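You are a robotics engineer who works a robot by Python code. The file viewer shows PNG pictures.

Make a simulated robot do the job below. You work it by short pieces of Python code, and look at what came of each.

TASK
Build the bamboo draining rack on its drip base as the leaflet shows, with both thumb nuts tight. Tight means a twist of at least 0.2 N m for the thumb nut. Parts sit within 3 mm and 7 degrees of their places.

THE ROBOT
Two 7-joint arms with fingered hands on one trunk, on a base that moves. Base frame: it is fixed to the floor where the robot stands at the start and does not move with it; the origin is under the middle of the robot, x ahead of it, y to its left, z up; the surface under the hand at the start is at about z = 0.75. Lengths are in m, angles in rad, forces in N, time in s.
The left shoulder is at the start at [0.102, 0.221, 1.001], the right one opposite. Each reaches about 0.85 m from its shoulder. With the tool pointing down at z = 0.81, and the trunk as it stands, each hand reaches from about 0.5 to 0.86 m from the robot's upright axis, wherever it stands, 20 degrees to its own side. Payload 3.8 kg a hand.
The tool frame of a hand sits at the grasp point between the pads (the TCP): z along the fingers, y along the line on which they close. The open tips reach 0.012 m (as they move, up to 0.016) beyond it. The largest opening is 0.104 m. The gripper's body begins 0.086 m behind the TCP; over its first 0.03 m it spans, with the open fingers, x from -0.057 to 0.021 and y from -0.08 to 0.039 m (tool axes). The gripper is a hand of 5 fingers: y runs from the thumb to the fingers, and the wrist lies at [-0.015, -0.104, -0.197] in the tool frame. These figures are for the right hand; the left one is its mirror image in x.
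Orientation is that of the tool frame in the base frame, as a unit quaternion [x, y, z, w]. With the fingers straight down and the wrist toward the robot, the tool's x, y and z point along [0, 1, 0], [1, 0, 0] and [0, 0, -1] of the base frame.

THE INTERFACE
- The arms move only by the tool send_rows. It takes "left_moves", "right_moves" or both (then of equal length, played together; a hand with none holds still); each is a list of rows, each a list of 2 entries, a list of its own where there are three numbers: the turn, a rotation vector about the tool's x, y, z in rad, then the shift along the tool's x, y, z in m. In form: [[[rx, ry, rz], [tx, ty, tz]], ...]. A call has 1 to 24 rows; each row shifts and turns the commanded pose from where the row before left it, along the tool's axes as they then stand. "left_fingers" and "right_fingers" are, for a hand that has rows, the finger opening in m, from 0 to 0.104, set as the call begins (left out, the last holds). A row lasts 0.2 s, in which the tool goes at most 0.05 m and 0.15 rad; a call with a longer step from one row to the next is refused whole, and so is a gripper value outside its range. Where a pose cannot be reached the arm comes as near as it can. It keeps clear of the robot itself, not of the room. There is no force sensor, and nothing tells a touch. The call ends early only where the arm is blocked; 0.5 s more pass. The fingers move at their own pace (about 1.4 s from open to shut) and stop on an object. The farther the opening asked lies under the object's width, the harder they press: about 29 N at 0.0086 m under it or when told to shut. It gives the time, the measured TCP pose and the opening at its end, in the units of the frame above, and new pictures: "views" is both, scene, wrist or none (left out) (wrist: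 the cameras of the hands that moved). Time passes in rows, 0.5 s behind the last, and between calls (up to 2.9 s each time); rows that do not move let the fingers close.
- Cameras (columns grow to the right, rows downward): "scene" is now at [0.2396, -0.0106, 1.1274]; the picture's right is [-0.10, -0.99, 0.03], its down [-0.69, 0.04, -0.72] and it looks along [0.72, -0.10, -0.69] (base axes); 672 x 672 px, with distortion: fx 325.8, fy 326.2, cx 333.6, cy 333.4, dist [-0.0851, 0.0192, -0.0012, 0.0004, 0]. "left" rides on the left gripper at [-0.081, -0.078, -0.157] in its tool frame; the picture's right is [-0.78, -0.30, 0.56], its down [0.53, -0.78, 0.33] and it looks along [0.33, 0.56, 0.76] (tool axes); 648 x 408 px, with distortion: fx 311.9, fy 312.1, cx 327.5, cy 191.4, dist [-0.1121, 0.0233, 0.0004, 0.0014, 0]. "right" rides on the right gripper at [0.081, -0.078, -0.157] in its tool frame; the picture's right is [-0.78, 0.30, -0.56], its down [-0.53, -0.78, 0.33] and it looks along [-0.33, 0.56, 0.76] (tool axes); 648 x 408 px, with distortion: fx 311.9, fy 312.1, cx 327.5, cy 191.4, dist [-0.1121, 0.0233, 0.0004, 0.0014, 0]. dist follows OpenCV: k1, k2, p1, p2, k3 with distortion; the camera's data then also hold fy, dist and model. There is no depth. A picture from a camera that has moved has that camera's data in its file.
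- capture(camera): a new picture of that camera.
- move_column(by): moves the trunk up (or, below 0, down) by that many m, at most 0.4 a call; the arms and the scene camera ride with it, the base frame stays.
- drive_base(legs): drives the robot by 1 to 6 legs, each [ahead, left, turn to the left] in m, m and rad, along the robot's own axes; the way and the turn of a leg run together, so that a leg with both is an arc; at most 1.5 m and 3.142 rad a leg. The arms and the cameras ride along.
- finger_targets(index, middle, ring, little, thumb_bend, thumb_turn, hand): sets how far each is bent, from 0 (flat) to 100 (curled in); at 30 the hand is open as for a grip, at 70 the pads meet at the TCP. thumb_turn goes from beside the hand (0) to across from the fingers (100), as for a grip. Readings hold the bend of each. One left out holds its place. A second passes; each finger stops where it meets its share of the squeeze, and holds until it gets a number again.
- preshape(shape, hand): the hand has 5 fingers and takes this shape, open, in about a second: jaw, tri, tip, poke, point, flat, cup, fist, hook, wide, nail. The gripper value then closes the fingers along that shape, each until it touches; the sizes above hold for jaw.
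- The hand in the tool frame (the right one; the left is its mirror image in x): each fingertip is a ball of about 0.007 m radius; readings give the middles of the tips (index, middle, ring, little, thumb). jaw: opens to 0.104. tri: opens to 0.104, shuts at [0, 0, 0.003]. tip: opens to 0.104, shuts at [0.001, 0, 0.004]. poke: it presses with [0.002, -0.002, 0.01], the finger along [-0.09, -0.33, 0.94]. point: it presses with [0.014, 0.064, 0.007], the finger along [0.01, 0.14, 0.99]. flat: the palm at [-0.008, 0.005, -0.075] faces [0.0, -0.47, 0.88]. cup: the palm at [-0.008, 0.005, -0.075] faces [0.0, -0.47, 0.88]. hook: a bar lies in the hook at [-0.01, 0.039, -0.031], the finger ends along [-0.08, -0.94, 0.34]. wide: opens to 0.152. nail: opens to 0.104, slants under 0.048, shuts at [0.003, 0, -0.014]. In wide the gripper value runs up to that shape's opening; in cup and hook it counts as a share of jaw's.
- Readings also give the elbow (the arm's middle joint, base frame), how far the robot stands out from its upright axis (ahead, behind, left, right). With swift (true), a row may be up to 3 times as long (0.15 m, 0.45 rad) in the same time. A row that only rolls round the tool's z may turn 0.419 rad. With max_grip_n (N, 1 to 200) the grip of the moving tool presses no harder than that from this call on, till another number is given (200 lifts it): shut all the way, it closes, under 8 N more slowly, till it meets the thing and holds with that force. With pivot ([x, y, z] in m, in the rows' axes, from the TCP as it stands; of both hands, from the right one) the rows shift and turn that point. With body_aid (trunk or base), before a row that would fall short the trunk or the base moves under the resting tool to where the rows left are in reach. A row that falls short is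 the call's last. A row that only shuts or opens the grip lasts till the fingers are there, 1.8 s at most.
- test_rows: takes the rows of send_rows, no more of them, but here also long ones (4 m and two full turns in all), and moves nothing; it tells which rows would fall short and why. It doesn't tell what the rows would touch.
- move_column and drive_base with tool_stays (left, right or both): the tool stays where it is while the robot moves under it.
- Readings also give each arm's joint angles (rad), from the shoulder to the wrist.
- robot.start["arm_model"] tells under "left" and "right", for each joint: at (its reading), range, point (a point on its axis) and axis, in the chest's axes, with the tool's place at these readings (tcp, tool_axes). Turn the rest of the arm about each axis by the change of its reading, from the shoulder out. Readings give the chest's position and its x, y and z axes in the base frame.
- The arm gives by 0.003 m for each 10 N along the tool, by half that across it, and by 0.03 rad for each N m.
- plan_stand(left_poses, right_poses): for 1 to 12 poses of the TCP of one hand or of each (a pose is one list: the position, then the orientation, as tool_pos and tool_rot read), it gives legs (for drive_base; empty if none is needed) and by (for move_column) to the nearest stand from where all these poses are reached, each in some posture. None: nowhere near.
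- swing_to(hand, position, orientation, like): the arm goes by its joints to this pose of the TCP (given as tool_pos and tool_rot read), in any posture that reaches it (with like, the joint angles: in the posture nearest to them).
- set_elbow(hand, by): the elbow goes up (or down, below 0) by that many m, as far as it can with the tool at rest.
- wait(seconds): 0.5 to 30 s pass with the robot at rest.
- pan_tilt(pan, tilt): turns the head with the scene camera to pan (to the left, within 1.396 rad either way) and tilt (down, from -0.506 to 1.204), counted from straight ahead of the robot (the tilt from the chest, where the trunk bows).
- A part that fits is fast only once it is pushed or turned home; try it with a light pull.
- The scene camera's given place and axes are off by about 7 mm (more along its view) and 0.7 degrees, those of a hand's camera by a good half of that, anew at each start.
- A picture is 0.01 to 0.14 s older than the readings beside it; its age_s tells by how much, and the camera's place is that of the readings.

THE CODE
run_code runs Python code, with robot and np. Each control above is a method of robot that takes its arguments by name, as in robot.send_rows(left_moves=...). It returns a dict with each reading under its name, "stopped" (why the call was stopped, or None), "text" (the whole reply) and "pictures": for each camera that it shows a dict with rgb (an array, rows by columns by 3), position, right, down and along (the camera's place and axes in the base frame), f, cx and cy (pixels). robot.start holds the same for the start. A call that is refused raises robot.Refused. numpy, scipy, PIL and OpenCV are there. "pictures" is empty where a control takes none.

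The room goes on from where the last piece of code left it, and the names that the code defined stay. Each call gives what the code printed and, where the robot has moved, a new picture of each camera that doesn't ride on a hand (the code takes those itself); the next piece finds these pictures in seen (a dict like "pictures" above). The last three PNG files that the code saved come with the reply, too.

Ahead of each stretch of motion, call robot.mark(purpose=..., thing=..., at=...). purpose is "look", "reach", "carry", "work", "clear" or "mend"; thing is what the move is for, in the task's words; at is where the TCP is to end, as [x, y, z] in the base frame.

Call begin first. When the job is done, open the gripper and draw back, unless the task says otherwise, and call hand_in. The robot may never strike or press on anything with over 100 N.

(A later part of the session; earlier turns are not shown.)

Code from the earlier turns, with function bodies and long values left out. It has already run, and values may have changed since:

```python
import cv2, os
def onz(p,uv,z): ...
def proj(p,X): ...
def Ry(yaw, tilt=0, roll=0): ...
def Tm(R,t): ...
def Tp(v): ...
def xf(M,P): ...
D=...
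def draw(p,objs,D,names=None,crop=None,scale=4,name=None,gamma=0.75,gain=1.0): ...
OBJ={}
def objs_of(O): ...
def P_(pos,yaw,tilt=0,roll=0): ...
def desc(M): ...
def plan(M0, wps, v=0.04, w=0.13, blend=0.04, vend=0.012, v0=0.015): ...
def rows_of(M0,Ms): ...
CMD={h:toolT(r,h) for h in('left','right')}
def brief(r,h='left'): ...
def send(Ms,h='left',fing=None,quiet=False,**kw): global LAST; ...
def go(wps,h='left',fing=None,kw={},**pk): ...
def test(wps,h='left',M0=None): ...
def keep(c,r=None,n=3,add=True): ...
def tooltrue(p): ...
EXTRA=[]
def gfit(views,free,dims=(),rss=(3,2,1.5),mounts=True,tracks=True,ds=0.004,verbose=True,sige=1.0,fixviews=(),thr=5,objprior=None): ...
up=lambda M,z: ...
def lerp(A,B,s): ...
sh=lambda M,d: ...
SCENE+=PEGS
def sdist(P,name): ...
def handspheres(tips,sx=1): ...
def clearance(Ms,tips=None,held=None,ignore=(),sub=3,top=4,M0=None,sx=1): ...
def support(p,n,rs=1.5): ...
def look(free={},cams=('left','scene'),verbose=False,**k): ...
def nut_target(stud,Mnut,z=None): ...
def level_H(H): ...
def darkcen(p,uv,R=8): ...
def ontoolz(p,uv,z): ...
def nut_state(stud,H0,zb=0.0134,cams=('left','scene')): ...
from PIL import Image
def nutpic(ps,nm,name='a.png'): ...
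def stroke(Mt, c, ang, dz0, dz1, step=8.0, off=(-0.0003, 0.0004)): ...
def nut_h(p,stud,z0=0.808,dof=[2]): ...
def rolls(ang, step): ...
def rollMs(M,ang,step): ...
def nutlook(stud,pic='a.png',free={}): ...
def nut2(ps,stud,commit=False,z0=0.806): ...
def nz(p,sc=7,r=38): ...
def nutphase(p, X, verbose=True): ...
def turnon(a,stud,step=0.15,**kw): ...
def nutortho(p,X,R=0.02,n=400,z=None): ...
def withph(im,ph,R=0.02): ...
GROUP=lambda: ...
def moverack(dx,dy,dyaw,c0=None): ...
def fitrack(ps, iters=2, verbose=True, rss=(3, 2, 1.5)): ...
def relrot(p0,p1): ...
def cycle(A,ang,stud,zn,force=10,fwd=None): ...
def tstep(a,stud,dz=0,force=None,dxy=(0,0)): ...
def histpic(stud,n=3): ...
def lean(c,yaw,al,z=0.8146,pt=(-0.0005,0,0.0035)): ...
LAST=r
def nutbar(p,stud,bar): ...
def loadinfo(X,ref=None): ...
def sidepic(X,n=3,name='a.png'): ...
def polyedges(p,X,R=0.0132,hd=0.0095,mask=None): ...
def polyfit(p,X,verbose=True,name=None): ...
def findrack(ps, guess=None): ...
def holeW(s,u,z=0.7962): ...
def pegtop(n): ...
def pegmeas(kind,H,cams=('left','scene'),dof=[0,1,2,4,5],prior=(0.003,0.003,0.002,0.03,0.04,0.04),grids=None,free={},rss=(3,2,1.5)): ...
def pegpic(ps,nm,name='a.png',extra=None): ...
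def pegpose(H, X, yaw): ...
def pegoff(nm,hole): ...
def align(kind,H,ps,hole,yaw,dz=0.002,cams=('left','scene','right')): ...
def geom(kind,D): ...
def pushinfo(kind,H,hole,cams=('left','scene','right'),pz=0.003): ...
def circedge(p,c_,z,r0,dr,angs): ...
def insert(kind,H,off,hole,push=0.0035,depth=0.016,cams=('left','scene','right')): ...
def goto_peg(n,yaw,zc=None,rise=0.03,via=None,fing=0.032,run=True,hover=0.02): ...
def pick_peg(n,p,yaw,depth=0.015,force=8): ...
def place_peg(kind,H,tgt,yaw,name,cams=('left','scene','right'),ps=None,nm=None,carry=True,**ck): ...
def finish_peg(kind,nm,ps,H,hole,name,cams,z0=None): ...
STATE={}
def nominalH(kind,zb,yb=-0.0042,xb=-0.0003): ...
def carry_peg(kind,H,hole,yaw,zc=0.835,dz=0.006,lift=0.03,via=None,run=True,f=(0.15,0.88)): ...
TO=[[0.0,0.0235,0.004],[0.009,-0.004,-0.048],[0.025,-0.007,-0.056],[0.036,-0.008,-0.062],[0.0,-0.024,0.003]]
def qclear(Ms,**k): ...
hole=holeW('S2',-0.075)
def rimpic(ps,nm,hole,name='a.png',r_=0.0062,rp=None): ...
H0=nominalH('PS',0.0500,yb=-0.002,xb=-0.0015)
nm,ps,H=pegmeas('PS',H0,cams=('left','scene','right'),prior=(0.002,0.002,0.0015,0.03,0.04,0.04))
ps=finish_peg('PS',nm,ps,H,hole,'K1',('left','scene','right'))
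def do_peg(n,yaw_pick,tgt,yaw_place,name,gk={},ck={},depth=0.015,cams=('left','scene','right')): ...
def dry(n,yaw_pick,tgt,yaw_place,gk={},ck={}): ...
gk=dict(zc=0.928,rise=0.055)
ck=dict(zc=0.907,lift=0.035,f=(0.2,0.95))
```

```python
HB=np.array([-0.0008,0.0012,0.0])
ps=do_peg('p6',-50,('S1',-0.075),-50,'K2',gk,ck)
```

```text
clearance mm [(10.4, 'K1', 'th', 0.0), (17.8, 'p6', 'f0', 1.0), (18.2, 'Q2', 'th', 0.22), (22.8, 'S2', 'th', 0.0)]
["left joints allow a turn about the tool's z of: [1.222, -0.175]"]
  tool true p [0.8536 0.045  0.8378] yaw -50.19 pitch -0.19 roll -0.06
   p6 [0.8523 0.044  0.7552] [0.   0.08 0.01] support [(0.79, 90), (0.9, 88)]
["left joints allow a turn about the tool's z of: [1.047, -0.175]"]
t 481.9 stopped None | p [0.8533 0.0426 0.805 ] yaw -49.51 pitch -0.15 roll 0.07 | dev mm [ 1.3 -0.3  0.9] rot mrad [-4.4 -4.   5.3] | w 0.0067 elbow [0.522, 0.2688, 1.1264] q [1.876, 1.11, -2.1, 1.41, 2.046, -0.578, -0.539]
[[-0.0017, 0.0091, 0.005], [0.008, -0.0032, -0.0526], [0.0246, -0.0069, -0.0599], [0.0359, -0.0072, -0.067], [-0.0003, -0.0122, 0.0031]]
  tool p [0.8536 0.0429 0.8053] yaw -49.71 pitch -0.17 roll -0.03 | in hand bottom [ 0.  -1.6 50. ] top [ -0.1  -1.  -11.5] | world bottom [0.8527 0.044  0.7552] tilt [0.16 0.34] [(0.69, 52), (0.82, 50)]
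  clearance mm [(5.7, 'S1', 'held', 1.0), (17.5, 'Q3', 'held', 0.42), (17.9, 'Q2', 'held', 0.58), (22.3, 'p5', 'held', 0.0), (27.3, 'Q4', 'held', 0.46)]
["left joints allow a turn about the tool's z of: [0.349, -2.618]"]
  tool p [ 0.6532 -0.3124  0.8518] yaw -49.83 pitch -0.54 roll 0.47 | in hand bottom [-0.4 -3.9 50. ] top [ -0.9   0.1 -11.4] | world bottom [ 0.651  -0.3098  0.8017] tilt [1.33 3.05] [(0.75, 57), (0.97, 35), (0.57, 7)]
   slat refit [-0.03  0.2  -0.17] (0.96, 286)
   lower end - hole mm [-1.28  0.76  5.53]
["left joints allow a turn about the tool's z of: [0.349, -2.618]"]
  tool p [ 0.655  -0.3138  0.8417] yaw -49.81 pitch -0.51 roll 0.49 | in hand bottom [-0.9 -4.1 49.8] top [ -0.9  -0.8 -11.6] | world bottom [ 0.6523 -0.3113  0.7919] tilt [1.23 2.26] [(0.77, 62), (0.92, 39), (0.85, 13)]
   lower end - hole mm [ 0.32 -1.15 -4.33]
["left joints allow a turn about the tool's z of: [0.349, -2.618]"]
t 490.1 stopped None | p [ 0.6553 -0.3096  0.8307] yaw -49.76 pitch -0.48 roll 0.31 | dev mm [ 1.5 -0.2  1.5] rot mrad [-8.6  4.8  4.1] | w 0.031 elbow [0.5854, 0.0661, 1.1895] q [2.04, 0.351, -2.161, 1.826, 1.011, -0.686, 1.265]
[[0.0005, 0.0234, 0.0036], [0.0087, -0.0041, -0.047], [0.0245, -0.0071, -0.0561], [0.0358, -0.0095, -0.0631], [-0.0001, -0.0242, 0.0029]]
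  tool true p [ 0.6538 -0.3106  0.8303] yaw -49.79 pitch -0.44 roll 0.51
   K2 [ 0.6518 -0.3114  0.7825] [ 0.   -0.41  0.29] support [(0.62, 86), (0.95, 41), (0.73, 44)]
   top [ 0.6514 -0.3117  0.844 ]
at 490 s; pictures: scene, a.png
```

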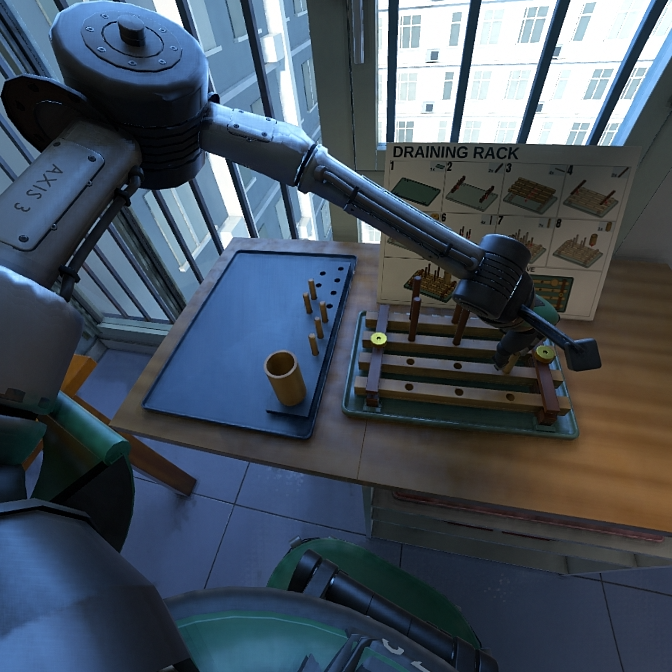

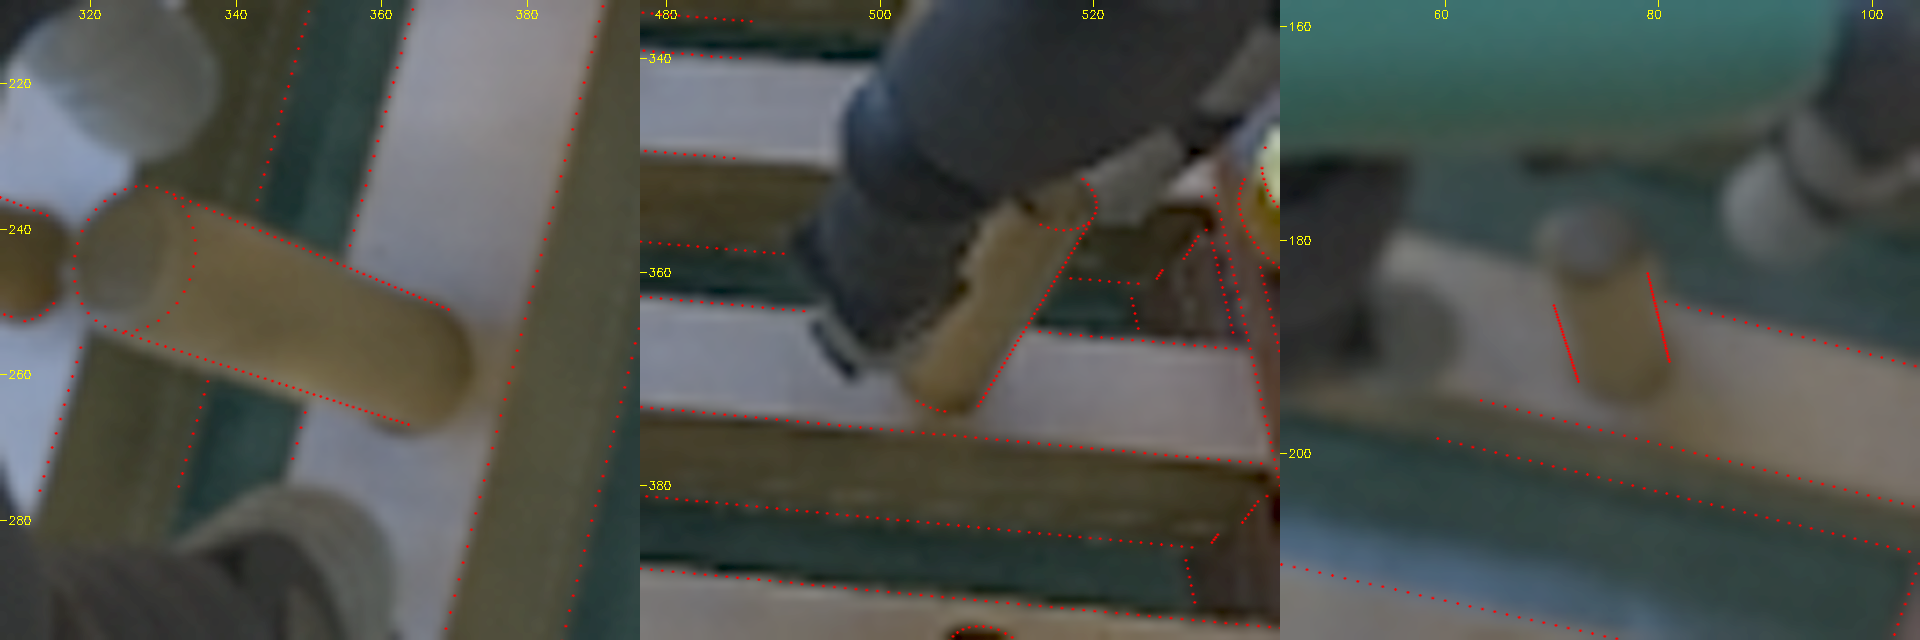

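```python
gk=dict(zc=0.872,rise=0.028,via=[P_((0.645,-0.16,0.878),-80)]); ck=dict(zc=0.842,lift=0.032,f=(0.12,0.9),via=[P_((0.646,-0.13,0.895),-126)])
dry('p1',-105,('S1',0.0),-135,gk,ck)
```

```text
clearance mm [(8.3, 'K2', 'f0', 0.11), (14.8, 'Q2', 'f2', 0.31), (17.6, 'p1', 'f0', 1.0), (18.4, 'K1', 'f2', 0.0)]
12 every row is in reach
  pick [(np.float64(23.9), 'p2', 'f2', np.float64(1.0)), (np.float64(28.3), 'block', 'f0', np.float64(1.0))]
  clearance mm [(6.4, 'S1', 'held', 1.0), (16.5, 'Q2', 'th', 1.0), (22.8, 'Q4', 'th', 0.56), (26.2, 'nL', 'held', 0.3), (31.8, 'uL_', 'held', 0.3)]
  place [(np.float64(13.8), 'Q2', 'th', np.float64(0.0)), (np.float64(24.0), 'Q4', 'th', np.float64(0.0))]
12 every row is in reach
at 490 s; pictures: scene
```

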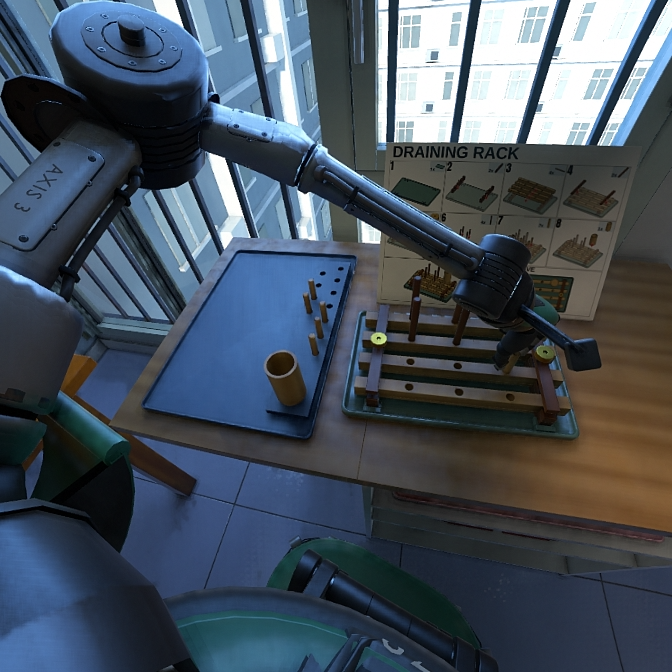

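```python
HB=np.array([-0.0005,0.0003,0.0])
gk=dict(zc=0.876,rise=0.034,via=[P_((0.645,-0.16,0.88),-80)])
ps=do_peg('p1',-105,('S1',0.0),-135,'K3',gk,ck)
```

```text
clearance mm [(9.9, 'K2', 'f0', 0.1), (17.6, 'p1', 'f0', 1.0), (17.7, 'Q2', 'f2', 0.31), (18.4, 'K1', 'f2', 0.0)]
["left joints allow a turn about the tool's z of: [2.269, -3.491]"]
  tool true p [0.6716 0.0093 0.8362] yaw -105.12 pitch -0.63 roll -0.08
   p1 [0.6709 0.0082 0.7552] [ 0.   -0.35 -0.51] support [(0.8, 90), (0.93, 90)]
["left joints allow a turn about the tool's z of: [2.269, -3.491]"]
t 496.0 stopped None | p [0.6717 0.0076 0.8049] yaw -104.70 pitch 0.48 roll 0.17 | dev mm [ 0.7  0.2 -0.8] rot mrad [-2.8 -0.8  3. ] | w 0.0057 elbow [0.4832, 0.306, 1.1215] q [1.901, 1.304, -2.087, 1.826, 2.187, -0.948, -1.342]
[[-0.0018, 0.0083, 0.005], [0.0095, -0.0039, -0.0521], [0.0243, -0.0063, -0.0599], [0.0367, -0.0071, -0.0657], [-0.0007, -0.0143, 0.0027]]
  tool p [0.6711 0.0063 0.8048] yaw -105.11 pitch 0.07 roll 0.14 | in hand bottom [-1.3 -1.4 50.1] top [ -1.6  -2.7 -11.4] | world bottom [0.6703 0.008  0.7546] tilt [-0.11 -1.22] [(0.83, 58), (1.0, 42)]
  clearance mm [(5.9, 'S1', 'held', 1.0), (17.4, 'Q2', 'th', 1.0), (23.0, 'Q4', 'th', 0.56), (26.7, 'nL', 'held', 0.3), (32.3, 'uL_', 'held', 0.3)]
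["left joints allow a turn about the tool's z of: [1.92, -0.873]"]
  tool p [ 0.6499 -0.2367  0.8508] yaw -134.87 pitch -0.56 roll 0.81 | in hand bottom [-4.7 -1.  49.3] top [ -2.4  -1.6 -12.2] | world bottom [ 0.6475 -0.2335  0.8015] tilt [1.75 0.13] [(0.64, 67), (0.92, 66), (0, 0)]
   slat refit [-0.12 -0.03  0.12] (0.82, 227)
   lower end - hole mm [-4.21  2.39  5.3 ]
["left joints allow a turn about the tool's z of: [1.92, -0.873]"]
  tool p [ 0.6536 -0.2388  0.8477] yaw -134.82 pitch -0.66 roll 0.78 | in hand bottom [-4.  -1.1 49.4] top [ -1.7  -2.7 -12. ] | world bottom [ 0.6515 -0.2361  0.7982] tilt [ 2.5  -0.56] [(0.43, 65), (0.81, 63), (0, 0)]
   lower end - hole mm [-0.05 -0.27  2.05]
["left joints allow a turn about the tool's z of: [1.92, -0.873]"]
  tool p [ 0.6536 -0.2395  0.8414] yaw -134.82 pitch -0.58 roll 0.80 | in hand bottom [-4.1 -1.2 47.8] top [ -1.   -3.2 -13.6] | world bottom [ 0.6517 -0.2366  0.7935] tilt [ 3.19 -0.23] [(0.1, 40), (0.33, 40), (0, 0)]
   lower end - hole mm [ 0.27 -0.73 -2.67]
Traceback (most recent call last):
  File "code191", line 3, in <module>
    ps=do_peg('p1',-105,('S1',0.0),-135,'K3',gk,ck)
  File "code188", line 9, in do_peg
    return place_peg(kind,H,tgt,yaw_place,name,cams=cams,**ck)
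RuntimeError: not in
at 501 s; pictures: scene
```

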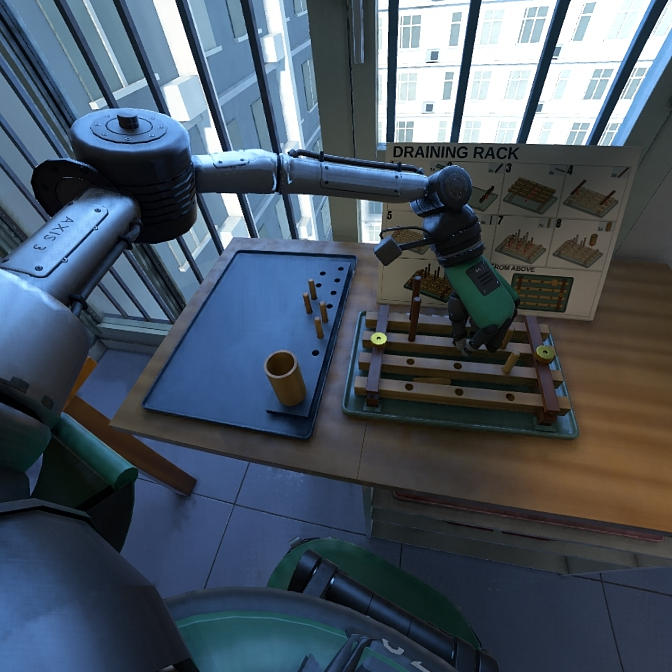

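```python
print(LAST['left_fingertips']); brief(LAST,'left')
ps=[keep(c,add=False,n=6) for c in('left','scene','right')]
def crop(p,box,s,g=0.6,k=1.2):
    x0,y0,x1,y1=box; c=p['rgb'][y0:y1,x0:x1].astype(float); return cv2.resize((255*(c/255.)**g*k).clip(0,255).astype(np.uint8),None,fx=s,fy=s,interpolation=cv2.INTER_CUBIC)
Image.fromarray(crop(ps[1],(340,260,600,450),6)).save('a.png')
Image.fromarray(crop(ps[0],(0,0,648,408),2.5)).save('b.png')
L_=[p for p in EXTRA if p['cam']=='left'][-4:]
for p in L_: print(p['r']['left_fingertips'][0],p['r']['left_fingertips'][4])
Image.fromarray(np.vstack([np.hstack([crop(p,(305,220,405,300),8) for p in L_[:2]]),np.hstack([crop(p,(305,220,405,300),8) for p in L_[2:]])])).save('c.png')
```

```text
[[-0.0022, 0.0039, 0.0042], [0.0091, -0.0028, -0.0565], [0.0248, -0.0051, -0.0644], [0.0363, -0.0064, -0.0695], [0.0003, -0.0078, 0.0017]]
t 500.9 stopped None | p [ 0.656  -0.24    0.8401] yaw -134.82 pitch -0.52 roll 0.84 | dev mm [ 1.  -1.6 -0.7] rot mrad [-3.   3.   3.2] | w 0.003 elbow [0.5947, 0.1056, 1.1297] q [1.81, 0.51, -1.909, 1.426, 2.356, -1.082, -1.44]
[-0.0018, 0.0083, 0.005] [-0.0007, -0.0143, 0.0027]
[-0.0018, 0.0083, 0.005] [-0.0007, -0.0143, 0.0027]
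[-0.0018, 0.0083, 0.005] [-0.0007, -0.0143, 0.0027]
[-0.0022, 0.0039, 0.0042] [0.0003, -0.0078, 0.0017]
at 501 s; pictures: a.png, b.png, c.png
```

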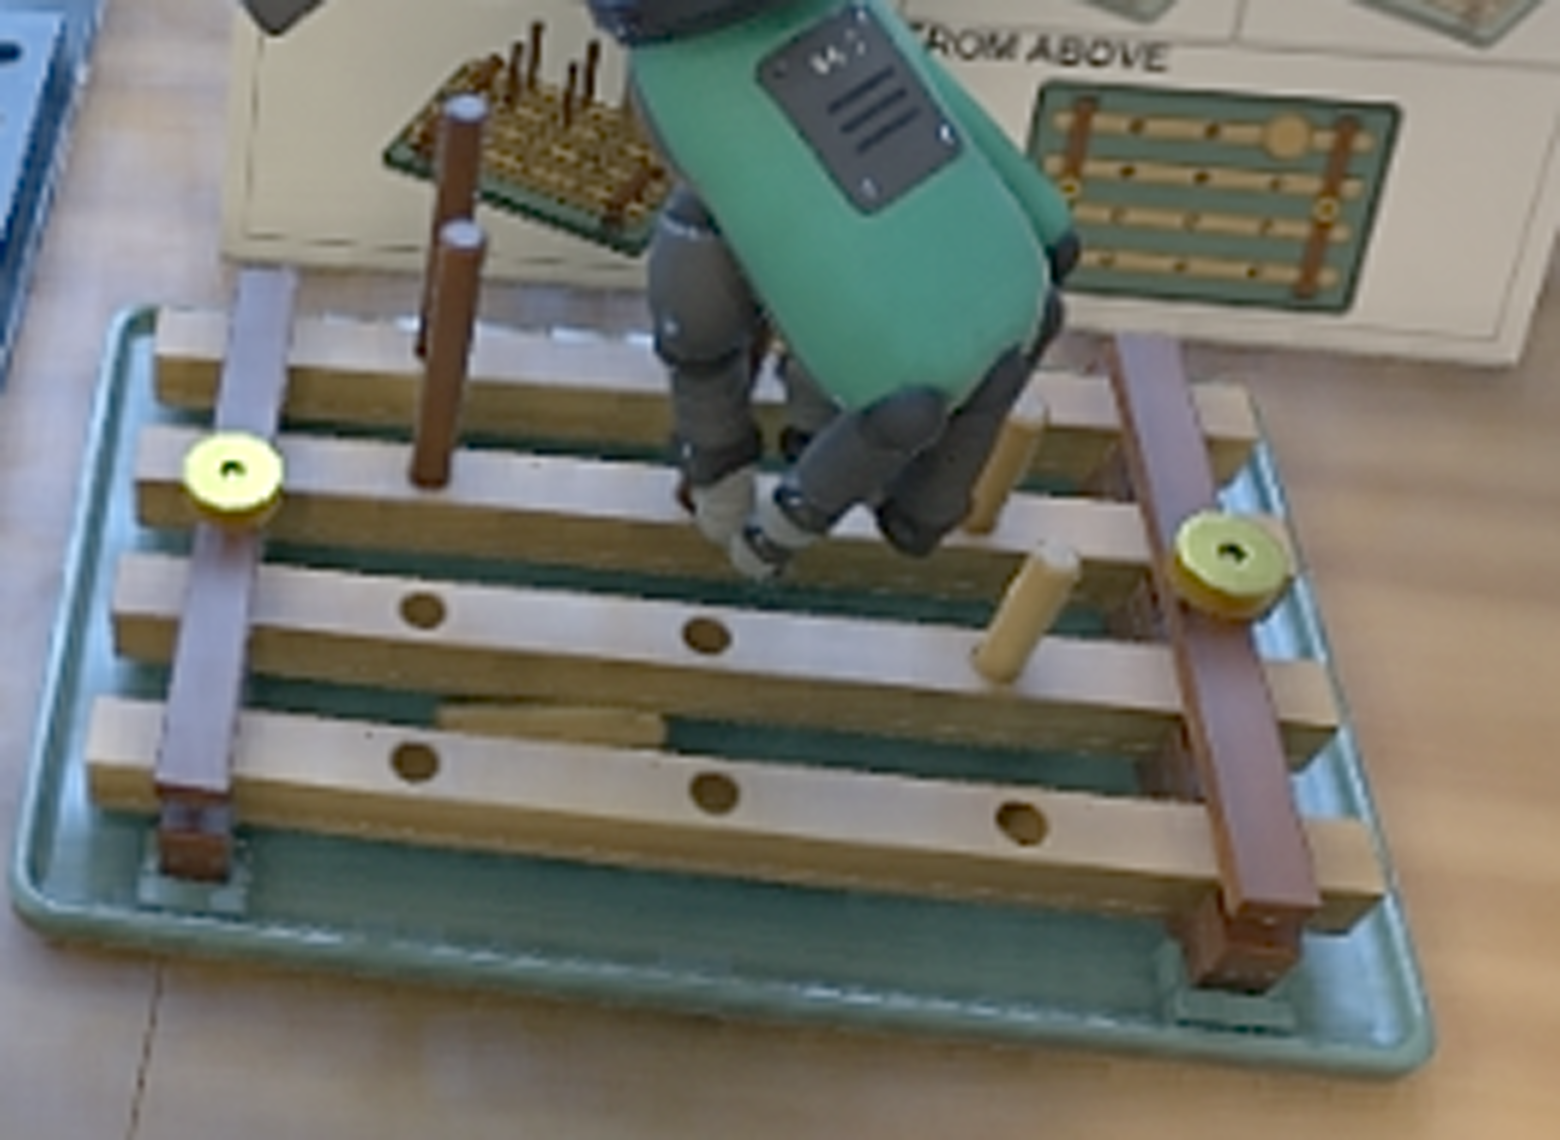

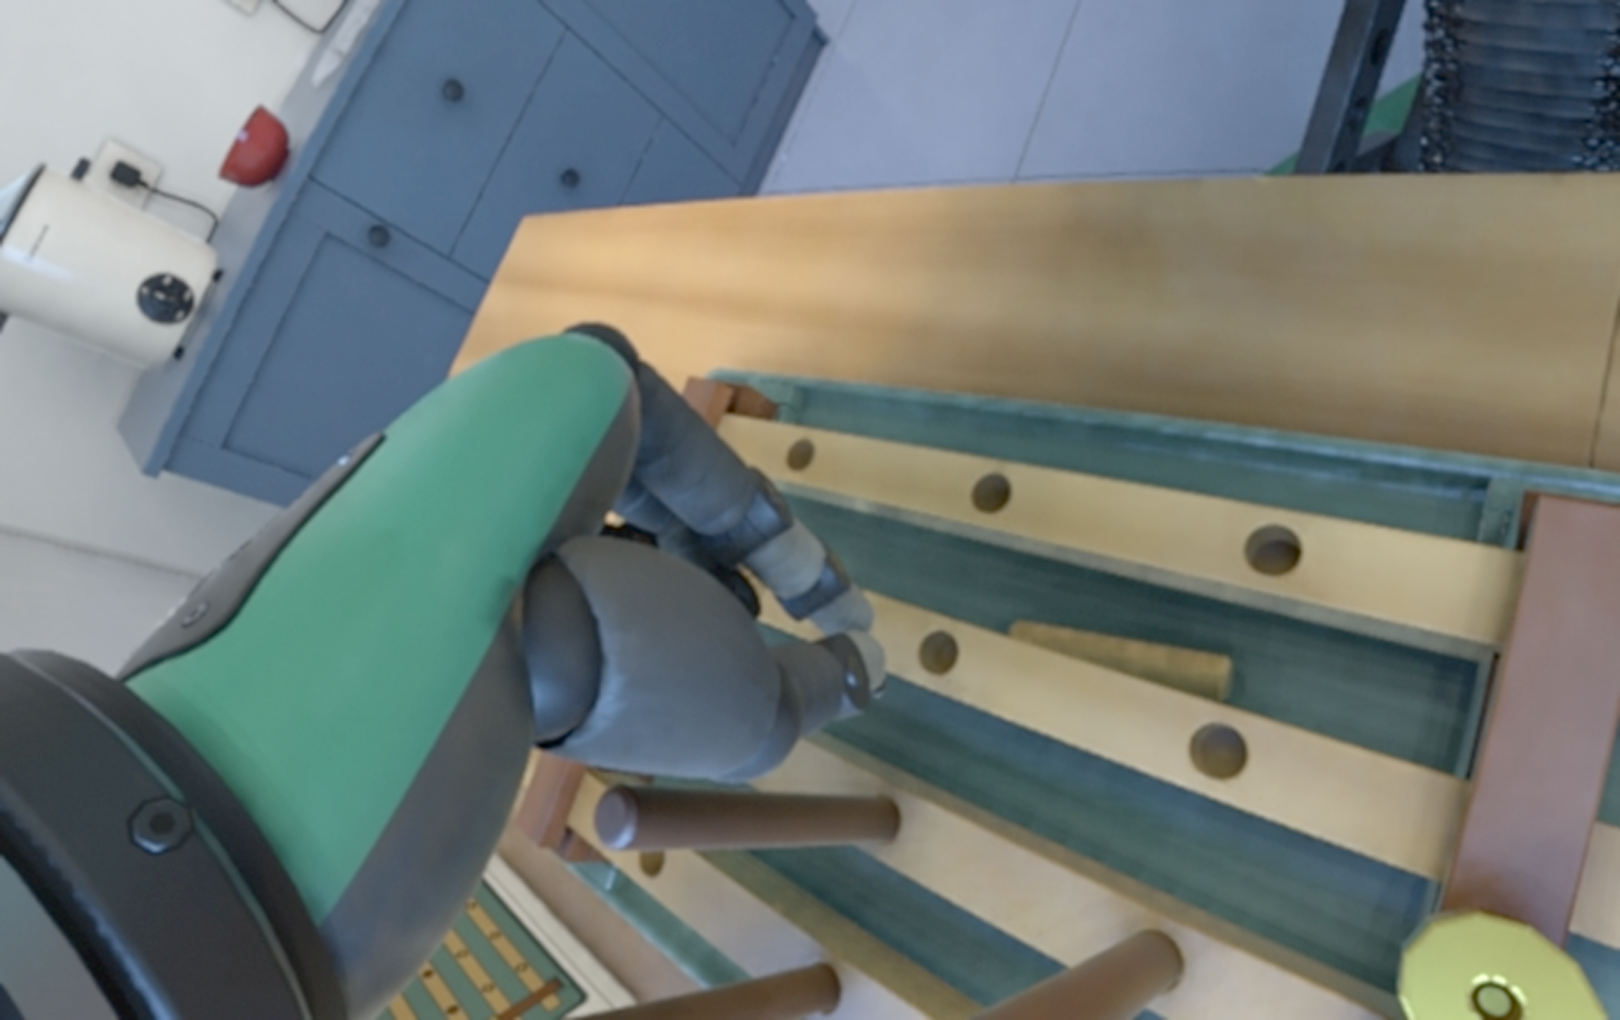

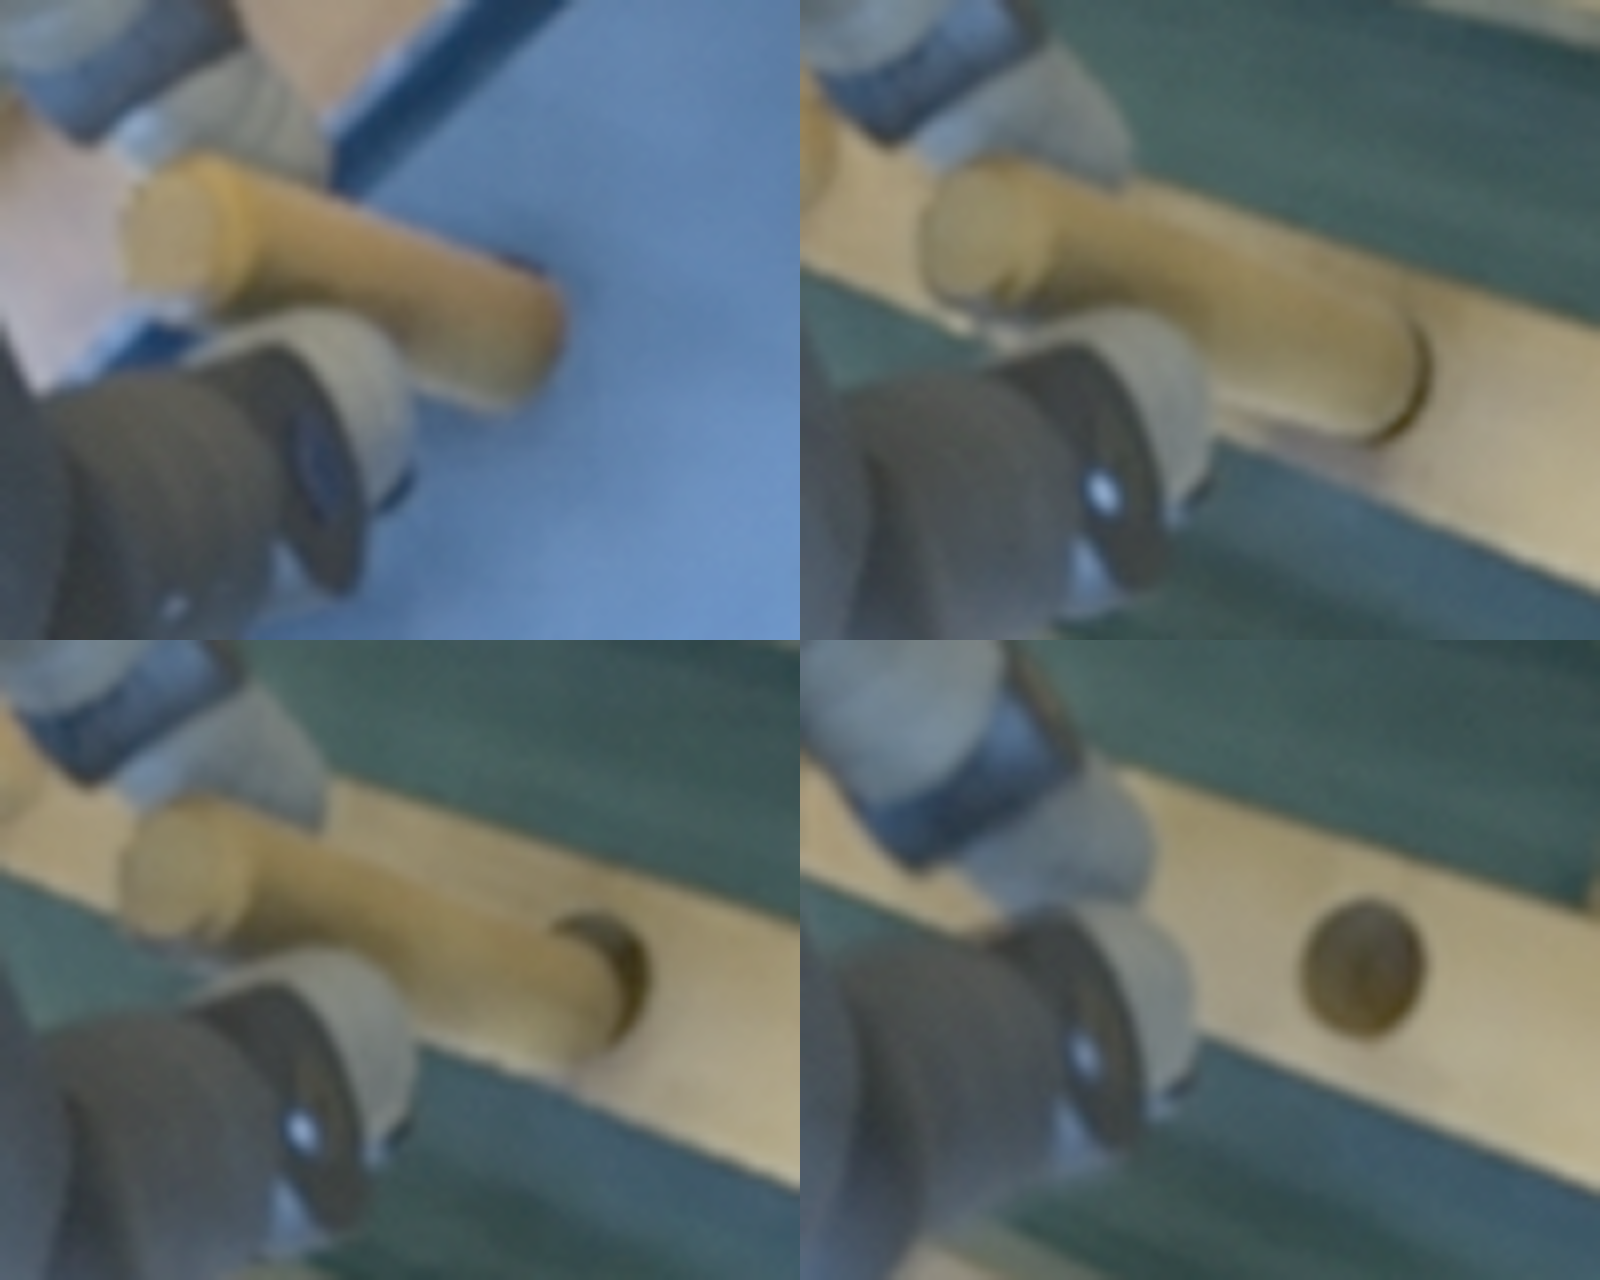

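```python
for n in ['base','RL','RR','S0','S1','S2','S3','BL','block']: print(n,OBJ[n][0],np.round(OBJ[n][1],4))
for p in ps: p['objs']=list(SCENE)
gfit(ps,{},mounts=False,tracks=False,ds=0.002,thr=3,verbose=False)
zf=OBJ['base'][1][2]
# end points read from the enlarged crops
for nmx,p,uvs in[('left cam, front top edge',ps[0],[(1015/2.5,622/2.5),(1232/2.5,657/2.5)]),('scene, back edge',ps[1],[(340+662/6,260+712/6),(340+440/6,260+706/6)])]:
    print(nmx,[np.round(onz(p,uv,zf+0.007),4) for uv in uvs])
Image.fromarray(crop(ps[2],(0,100,200,300),6)).save('a.png')
```

```text
base base [ 0.6752 -0.2364  0.7602  0.0123  0.      0.    ]
RL rail [ 0.6736 -0.1061  0.7602  0.015   0.      0.    ]
RR rail [ 0.677  -0.3666  0.7602  0.0124  0.      0.    ]
S0 slat [ 0.6039 -0.2369  0.7719  1.5816  0.0011  0.0011]
S1 slat [ 0.6518 -0.236   0.7717  1.5793  0.0023 -0.0007]
S2 slat [ 0.6999 -0.2356  0.772   1.581   0.0005 -0.01  ]
S3 slat [ 0.7482 -0.2353  0.772   1.5828 -0.0016 -0.0235]
BL bar [ 0.6741 -0.1064  0.7962  3.1329  0.      0.    ]
block block [ 0.7426  0.0259  0.7544 -0.0167  0.      0.    ]
left cam, front top edge [array([ 0.6354, -0.2299,  0.7672]), array([ 0.6271, -0.1686,  0.7672])]
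scene, back edge [array([ 0.6442, -0.2304,  0.7672]), array([ 0.6385, -0.1699,  0.7672])]
at 501 s; pictures: a.png
```

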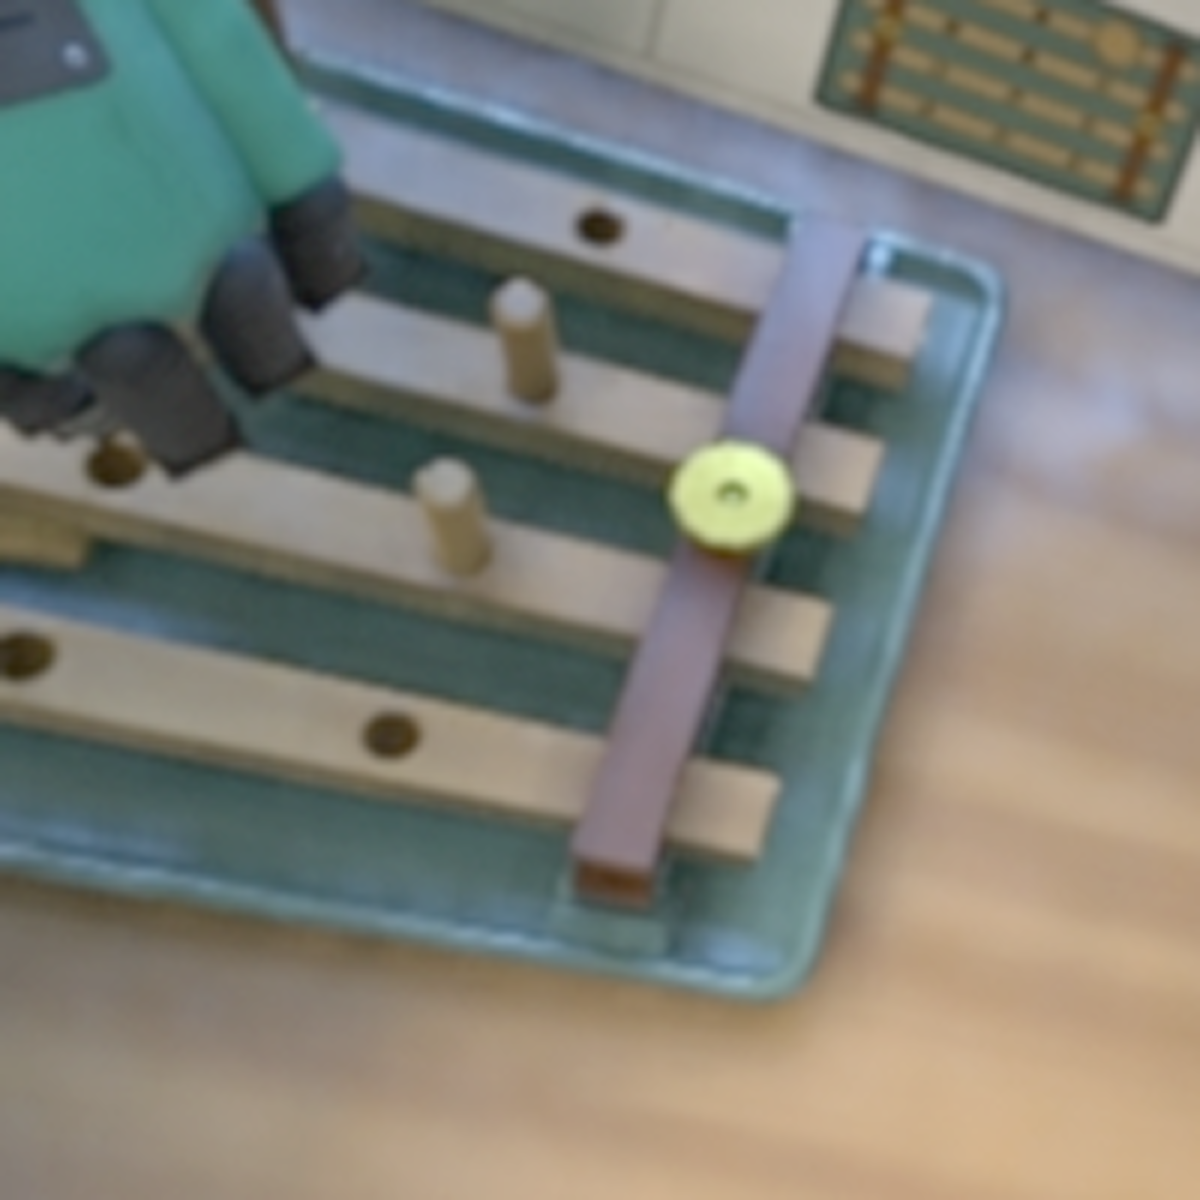

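```python
D['nobot']=0
OBJ['F']=['PS',np.array([0.641,-0.230,0.7658,np.radians(7.5),0,-np.pi/2])]
SCENE.append('F')
for p in ps: p['objs']=list(SCENE)
def fends(n='F'):
    W=Tp(OBJ[n][1]); return W[:3,3].copy(),xf(W,np.array([0,0,D['PS']]))
def fpic(ps,name='a.png',n='F',r0=40):
    ims=[];raw=[]
    for p in ps:
        a,b=fends(n); uv=proj(p,np.array([a,b])); c_=uv.mean(0); r=int(max(np.abs(uv-c_).max()+14,r0)); h,w=p['rgb'].shape[:2]
        x0=int(np.clip(c_[0]-r,0,w-2*r)); y0=int(np.clip(c_[1]-r,0,h-2*r))
        im=draw(p,objs_of({k:OBJ[k] for k in p['objs']}),D,crop=(x0,y0,x0+2*r,y0+2*r),scale=640/(2*r),gamma=0.55); ims.append(cv2.resize(im,(640,640)))
        raw.append(cv2.resize(crop(p,(x0,y0,x0+2*r,y0+2*r),640/(2*r),0.55,1.15),(640,640)))
    Image.fromarray(np.vstack([np.hstack(ims),np.hstack(raw)])).save(name)
gfit(ps,{'F':[0,1,3],'S0':[0,3],'S1':[0,3]},mounts=False,tracks=False,ds=0.0015,thr=3,objprior=[0.002,0.002,0.001,0.03,0.02,0.02])
print(np.round(fends(),4),[support(p,'F') for p in ps]); fpic(ps)
```

```text
F [ 0.6402 -0.2297  0.7658] deg [  6.86   0.   -90.  ] sd [0.3 0.2 6.5]
S0 [ 0.6042 -0.2369  0.7719] deg [90.45  0.06  0.06] sd [0.1 0.6]
S1 [ 0.652  -0.236   0.7717] deg [90.43  0.13 -0.04] sd [0.1 0.7]
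left d [ 1.9 -1.5 -0.3  0.8 -1.3  1.2]
scene d [ 0.1  0.  -0.6 -1.8  0.5  1.7]
right d [ 0.8  1.8 -0.4 -2.   2.2 -4.2]
edges 9200 mad 0.24
[[ 0.6402 -0.2297  0.7658]
 [ 0.6328 -0.1687  0.7658]] [(0.92, 66), (0.98, 42), (0.37, 19)]
at 501 s; pictures: a.png
```

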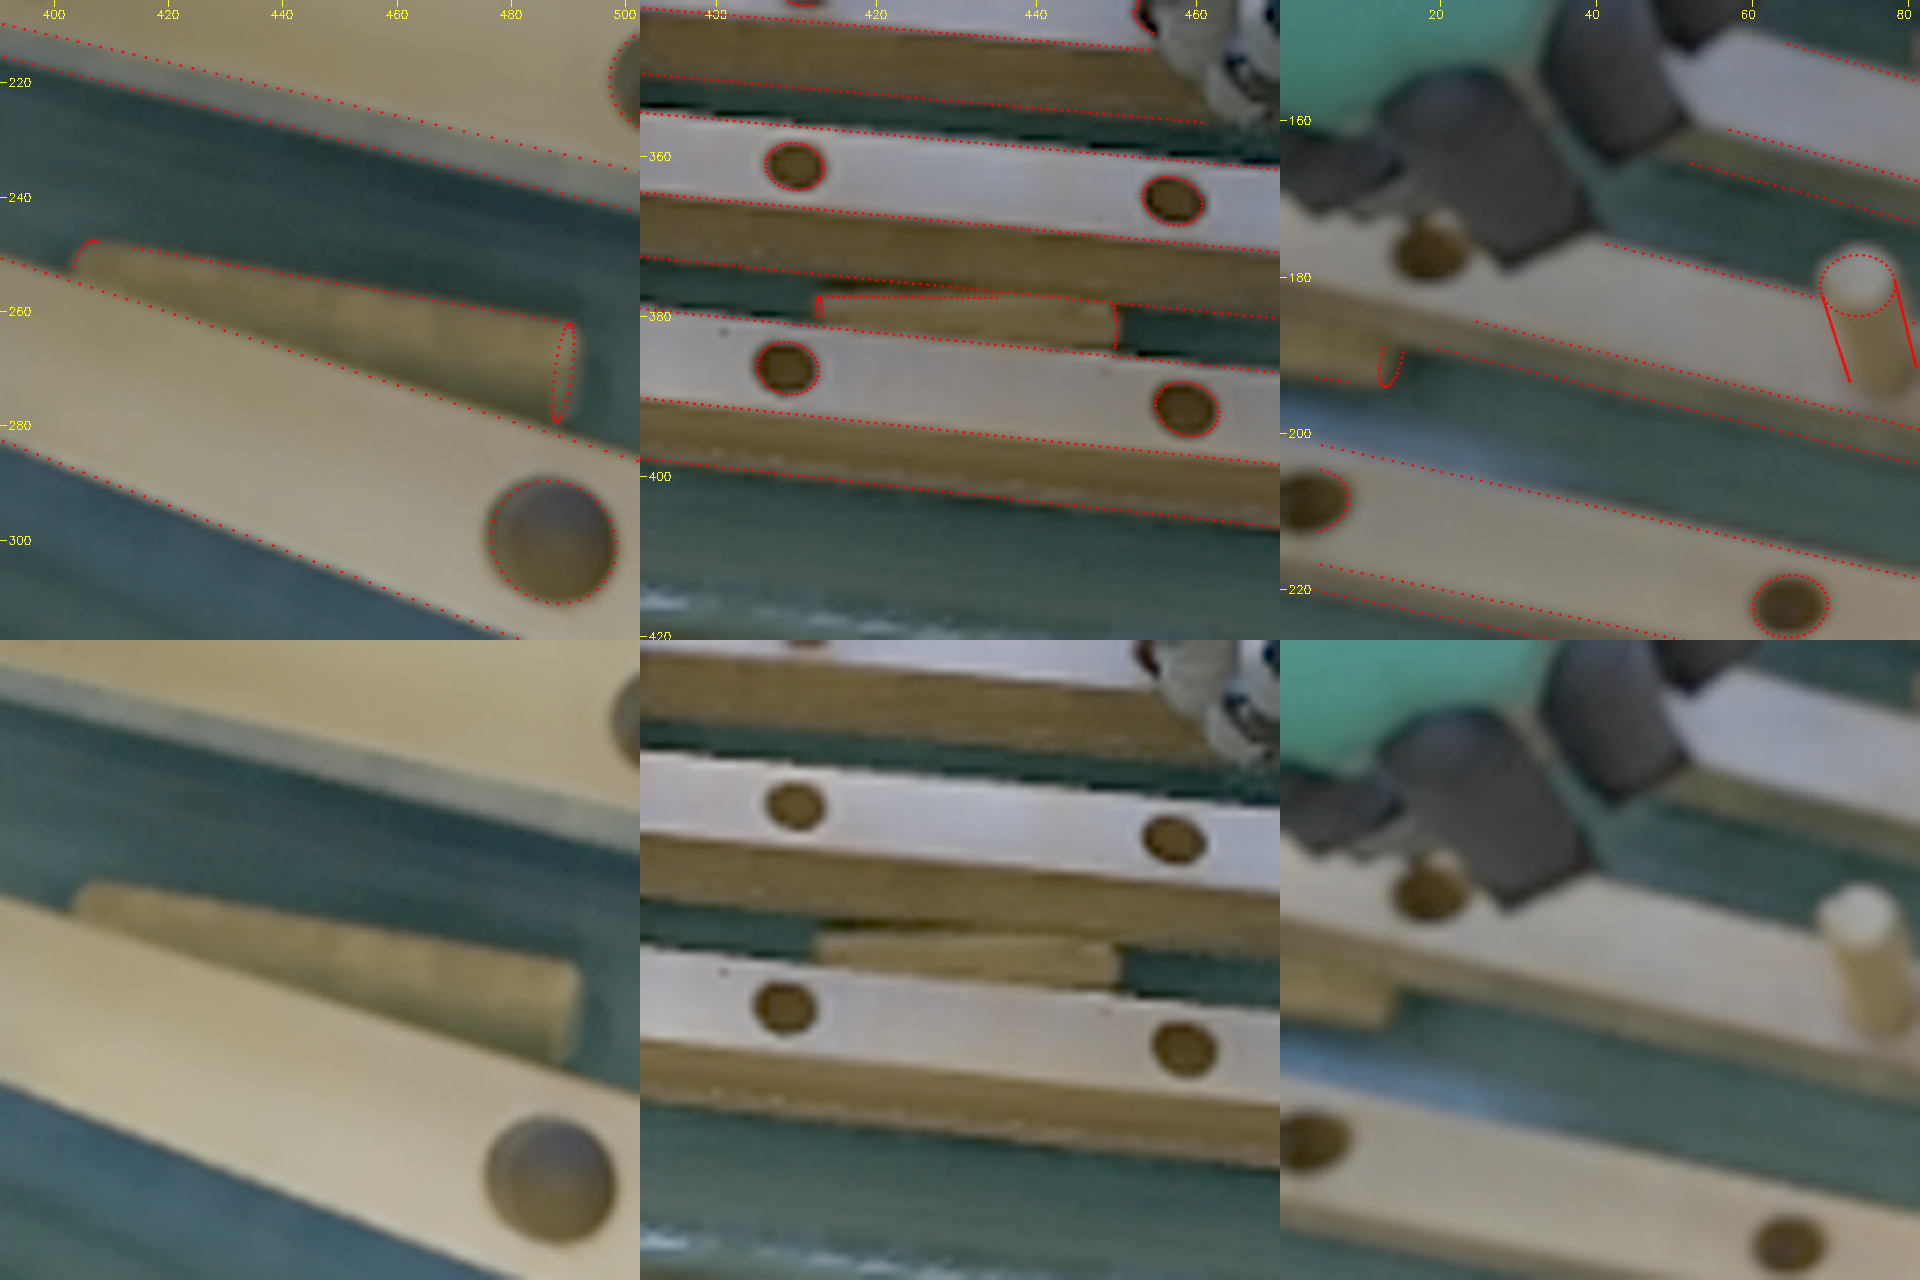

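```python
def tipsat(w):
    t=np.array(TO).copy(); t[0,1]=w/2+0.0078; t[4,1]=-(w/2+0.008); return t.tolist()
TW=tipsat(0.074)
def tippose(pt,yaw,roll,tip,tilt=0):
    R=Ry(yaw,tilt,roll); return Tm(R,np.array(pt)-R@np.array(tip))
def detail(M,tips,names=('S0','S1','Q2','Q4','K2','BL','nL','F')):
    Pn,Rd,tg=handspheres(tips); P=xf(M,Pn); tg=np.array(tg); out=[]
    for n in names:
        d=sdist(P,n)-Rd
        for t in sorted(set(tg)):
            m=d[tg==t].min()
            if m<0.012: out.append('%s/%s %.1f'%(n,t,m*1000))
    print('   ',desc(M),'|',', '.join(out))
A0=tippose((0.6338,-0.177,0.7772),-92,10,TW[4]); A1=tippose((0.6235,-0.178,0.7755),-85,0,TW[4])
detail(A0,TW); detail(A1,TW)
G=tippose((0.630,-0.1995,0.7682),-84.5,0,(0,0,0.0035)); detail(G,TW); detail(G,tipsat(0.06))
Hv=up(A0,0.027)
M=CMD['left']; Ms=plan(M,[sh(lerp(M,Hv,0.25),[-0.014,0,0.004]),Hv],v=0.02,w=0.12,blend=0.01,vend=0.005,v0=0.008)
clearance(Ms,tips=TW,M0=M); clearance(Ms,M0=M); print(len(Ms)); test(Ms+[A0,A1,G])
```

```text
p [ 0.6317 -0.222   0.7802] yaw -92.00 pitch 0.00 roll 10.00 | S0/f0 4.4, S0/th 6.3, S1/f0 4.2, S1/th 0.2, F/th -1.7
    p [ 0.6274 -0.2228  0.7785] yaw -85.00 pitch 0.00 roll 0.00 | S0/f0 8.7, S0/th -0.9, S1/f0 2.4, S1/f2 10.8, S1/th 8.3, Q2/f3 11.5, F/th 1.1
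    p [ 0.63   -0.1995  0.7717] yaw -84.50 pitch 0.00 roll 0.00 | S0/f0 11.6, S0/th 0.9, S1/f0 -1.1, S1/f2 4.0, S1/th 5.3, F/f0 7.4, F/th 8.1
    p [ 0.63   -0.1995  0.7717] yaw -84.50 pitch 0.00 roll 0.00 | S0/f0 11.2, S0/th 1.2, S1/f0 -0.7, S1/f2 4.0, S1/th 4.9, F/f0 0.5, F/th 1.1
  clearance mm [(4.1, 'S1', 'th', 1.0), (10.1, 'S0', 'f0', 0.83), (12.6, 'Q2', 'th', 0.0), (24.4, 'Q4', 'th', 0.08)]
  clearance mm [(6.0, 'S1', 'th', 1.0), (10.2, 'S0', 'f0', 1.0), (12.2, 'Q2', 'th', 0.0), (24.7, 'Q4', 'th', 0.04)]
8
every row is in reach
left fingertips at the last pose, as now bent (base frame): [[0.629, -0.203, 0.768], [0.639, -0.196, 0.819], [0.655, -0.19, 0.827], [0.666, -0.188, 0.834], [0.63, -0.191, 0.769]]
at 501 s; pictures: scene
```

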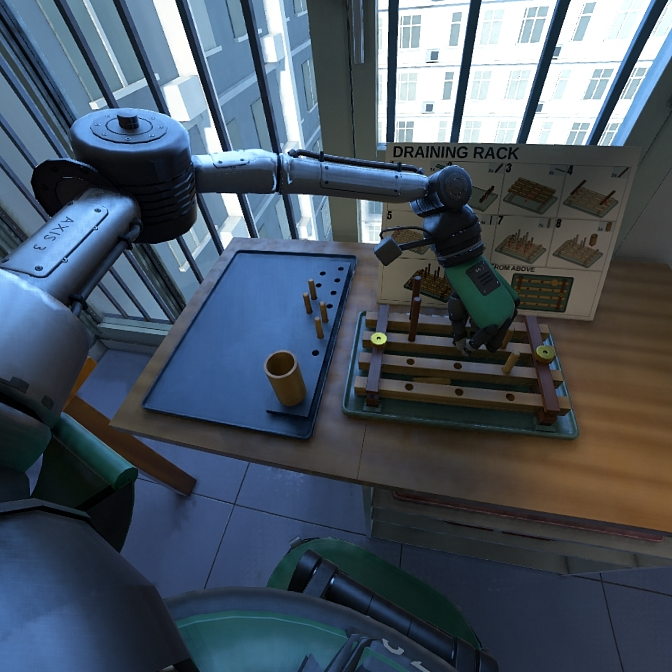

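```python
Hv=up(A0,0.029); pl=ps[0]
robot.mark(purpose='mend',thing='short peg',at=[float(v) for v in A0[:3,3]])
Ms=plan(M,[sh(lerp(M,Hv,0.25),[-0.014,0,0.004]),sh(Hv,[0.0003,0.0008,0])],v=0.02,w=0.12,blend=0.01,vend=0.005,v0=0.008)
send(Ms,fing=0.074)
print(LAST['left_fingertips'])
ps=look({'F':[0,1,3]},cams=('left','scene','right'),objprior=[0.002,0.002,0.001,0.03,0.02,0.02])
Mt=tooltrue(ps[0]); tw=xf(Mt,np.array(LAST['left_fingertips'])); print('index',np.round(tw[0],4),'thumb',np.round(tw[4],4),np.round(fends(),4))
def handpic(ps,name='a.png',boxes=None):
    Mt=tooltrue(ps[0]); Pn,Rd,tg=handspheres(LAST['left_fingertips']); P=xf(Mt,Pn); ims=[]
    for p in ps:
        c_=proj(p,np.array([Mt[:3,3]]))[0]; r=130 if p['cam']=='left' else 55; h,w=p['rgb'].shape[:2]; x0=int(np.clip(c_[0]-r,0,w-2*r)); y0=int(np.clip(c_[1]-r,0,h-2*r)); s=800/(2*r)
        im=cv2.resize(crop(p,(x0,y0,x0+2*r,y0+2*r),s,0.55,1.15),(800,800)); uv=proj(p,P)
        for u,q,rr,t in zip(uv,P,Rd,tg):
            if t in('f0','th','f1') and q[2]<Mt[2,3]+0.04:
                e=np.linalg.norm(proj(p,np.array([q+rr*np.array(p['right'])]))[0]-u); cv2.circle(im,(int((u[0]-x0+0.5)*s),int((u[1]-y0+0.5)*s)),int(e*s),(255,0,0),1)
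        ims.append(im)
    Image.fromarray(np.hstack(ims)).save(name)
handpic(ps[:2]); fpic(ps,'b.png')
```

```text
["left joints allow a turn about the tool's z of: [0.0, 0.0]"]
t 503.6 stopped None | p [ 0.6344 -0.2218  0.8104] yaw -91.97 pitch -0.18 roll 9.76 | dev mm [ 2.4 -0.6  1.2] rot mrad [-2.9  4.3  0.5] | w 0.0746 elbow [0.57, 0.1542, 1.1903] q [2.1, 0.642, -2.327, 2.0, 1.349, -0.325, 0.105]
[[0.0003, 0.0438, 0.0038], [0.0094, -0.0022, -0.0476], [0.0248, -0.0075, -0.0565], [0.0361, -0.0082, -0.062], [0.0005, -0.0452, 0.0025]]
  tool true p [ 0.6318 -0.2225  0.8099] yaw -92.08 pitch -0.45 roll 9.76
   F [ 0.6387 -0.2287  0.7658] [  7.37   0.   -90.  ] support [(0.38, 52), (0.61, 33), (0, 0)]
index [ 0.6311 -0.2663  0.8065] thumb [ 0.6343 -0.1774  0.8071] [[ 0.6387 -0.2287  0.7658]
 [ 0.6308 -0.1677  0.7658]]
at 504 s; pictures: scene, a.png, b.png
```

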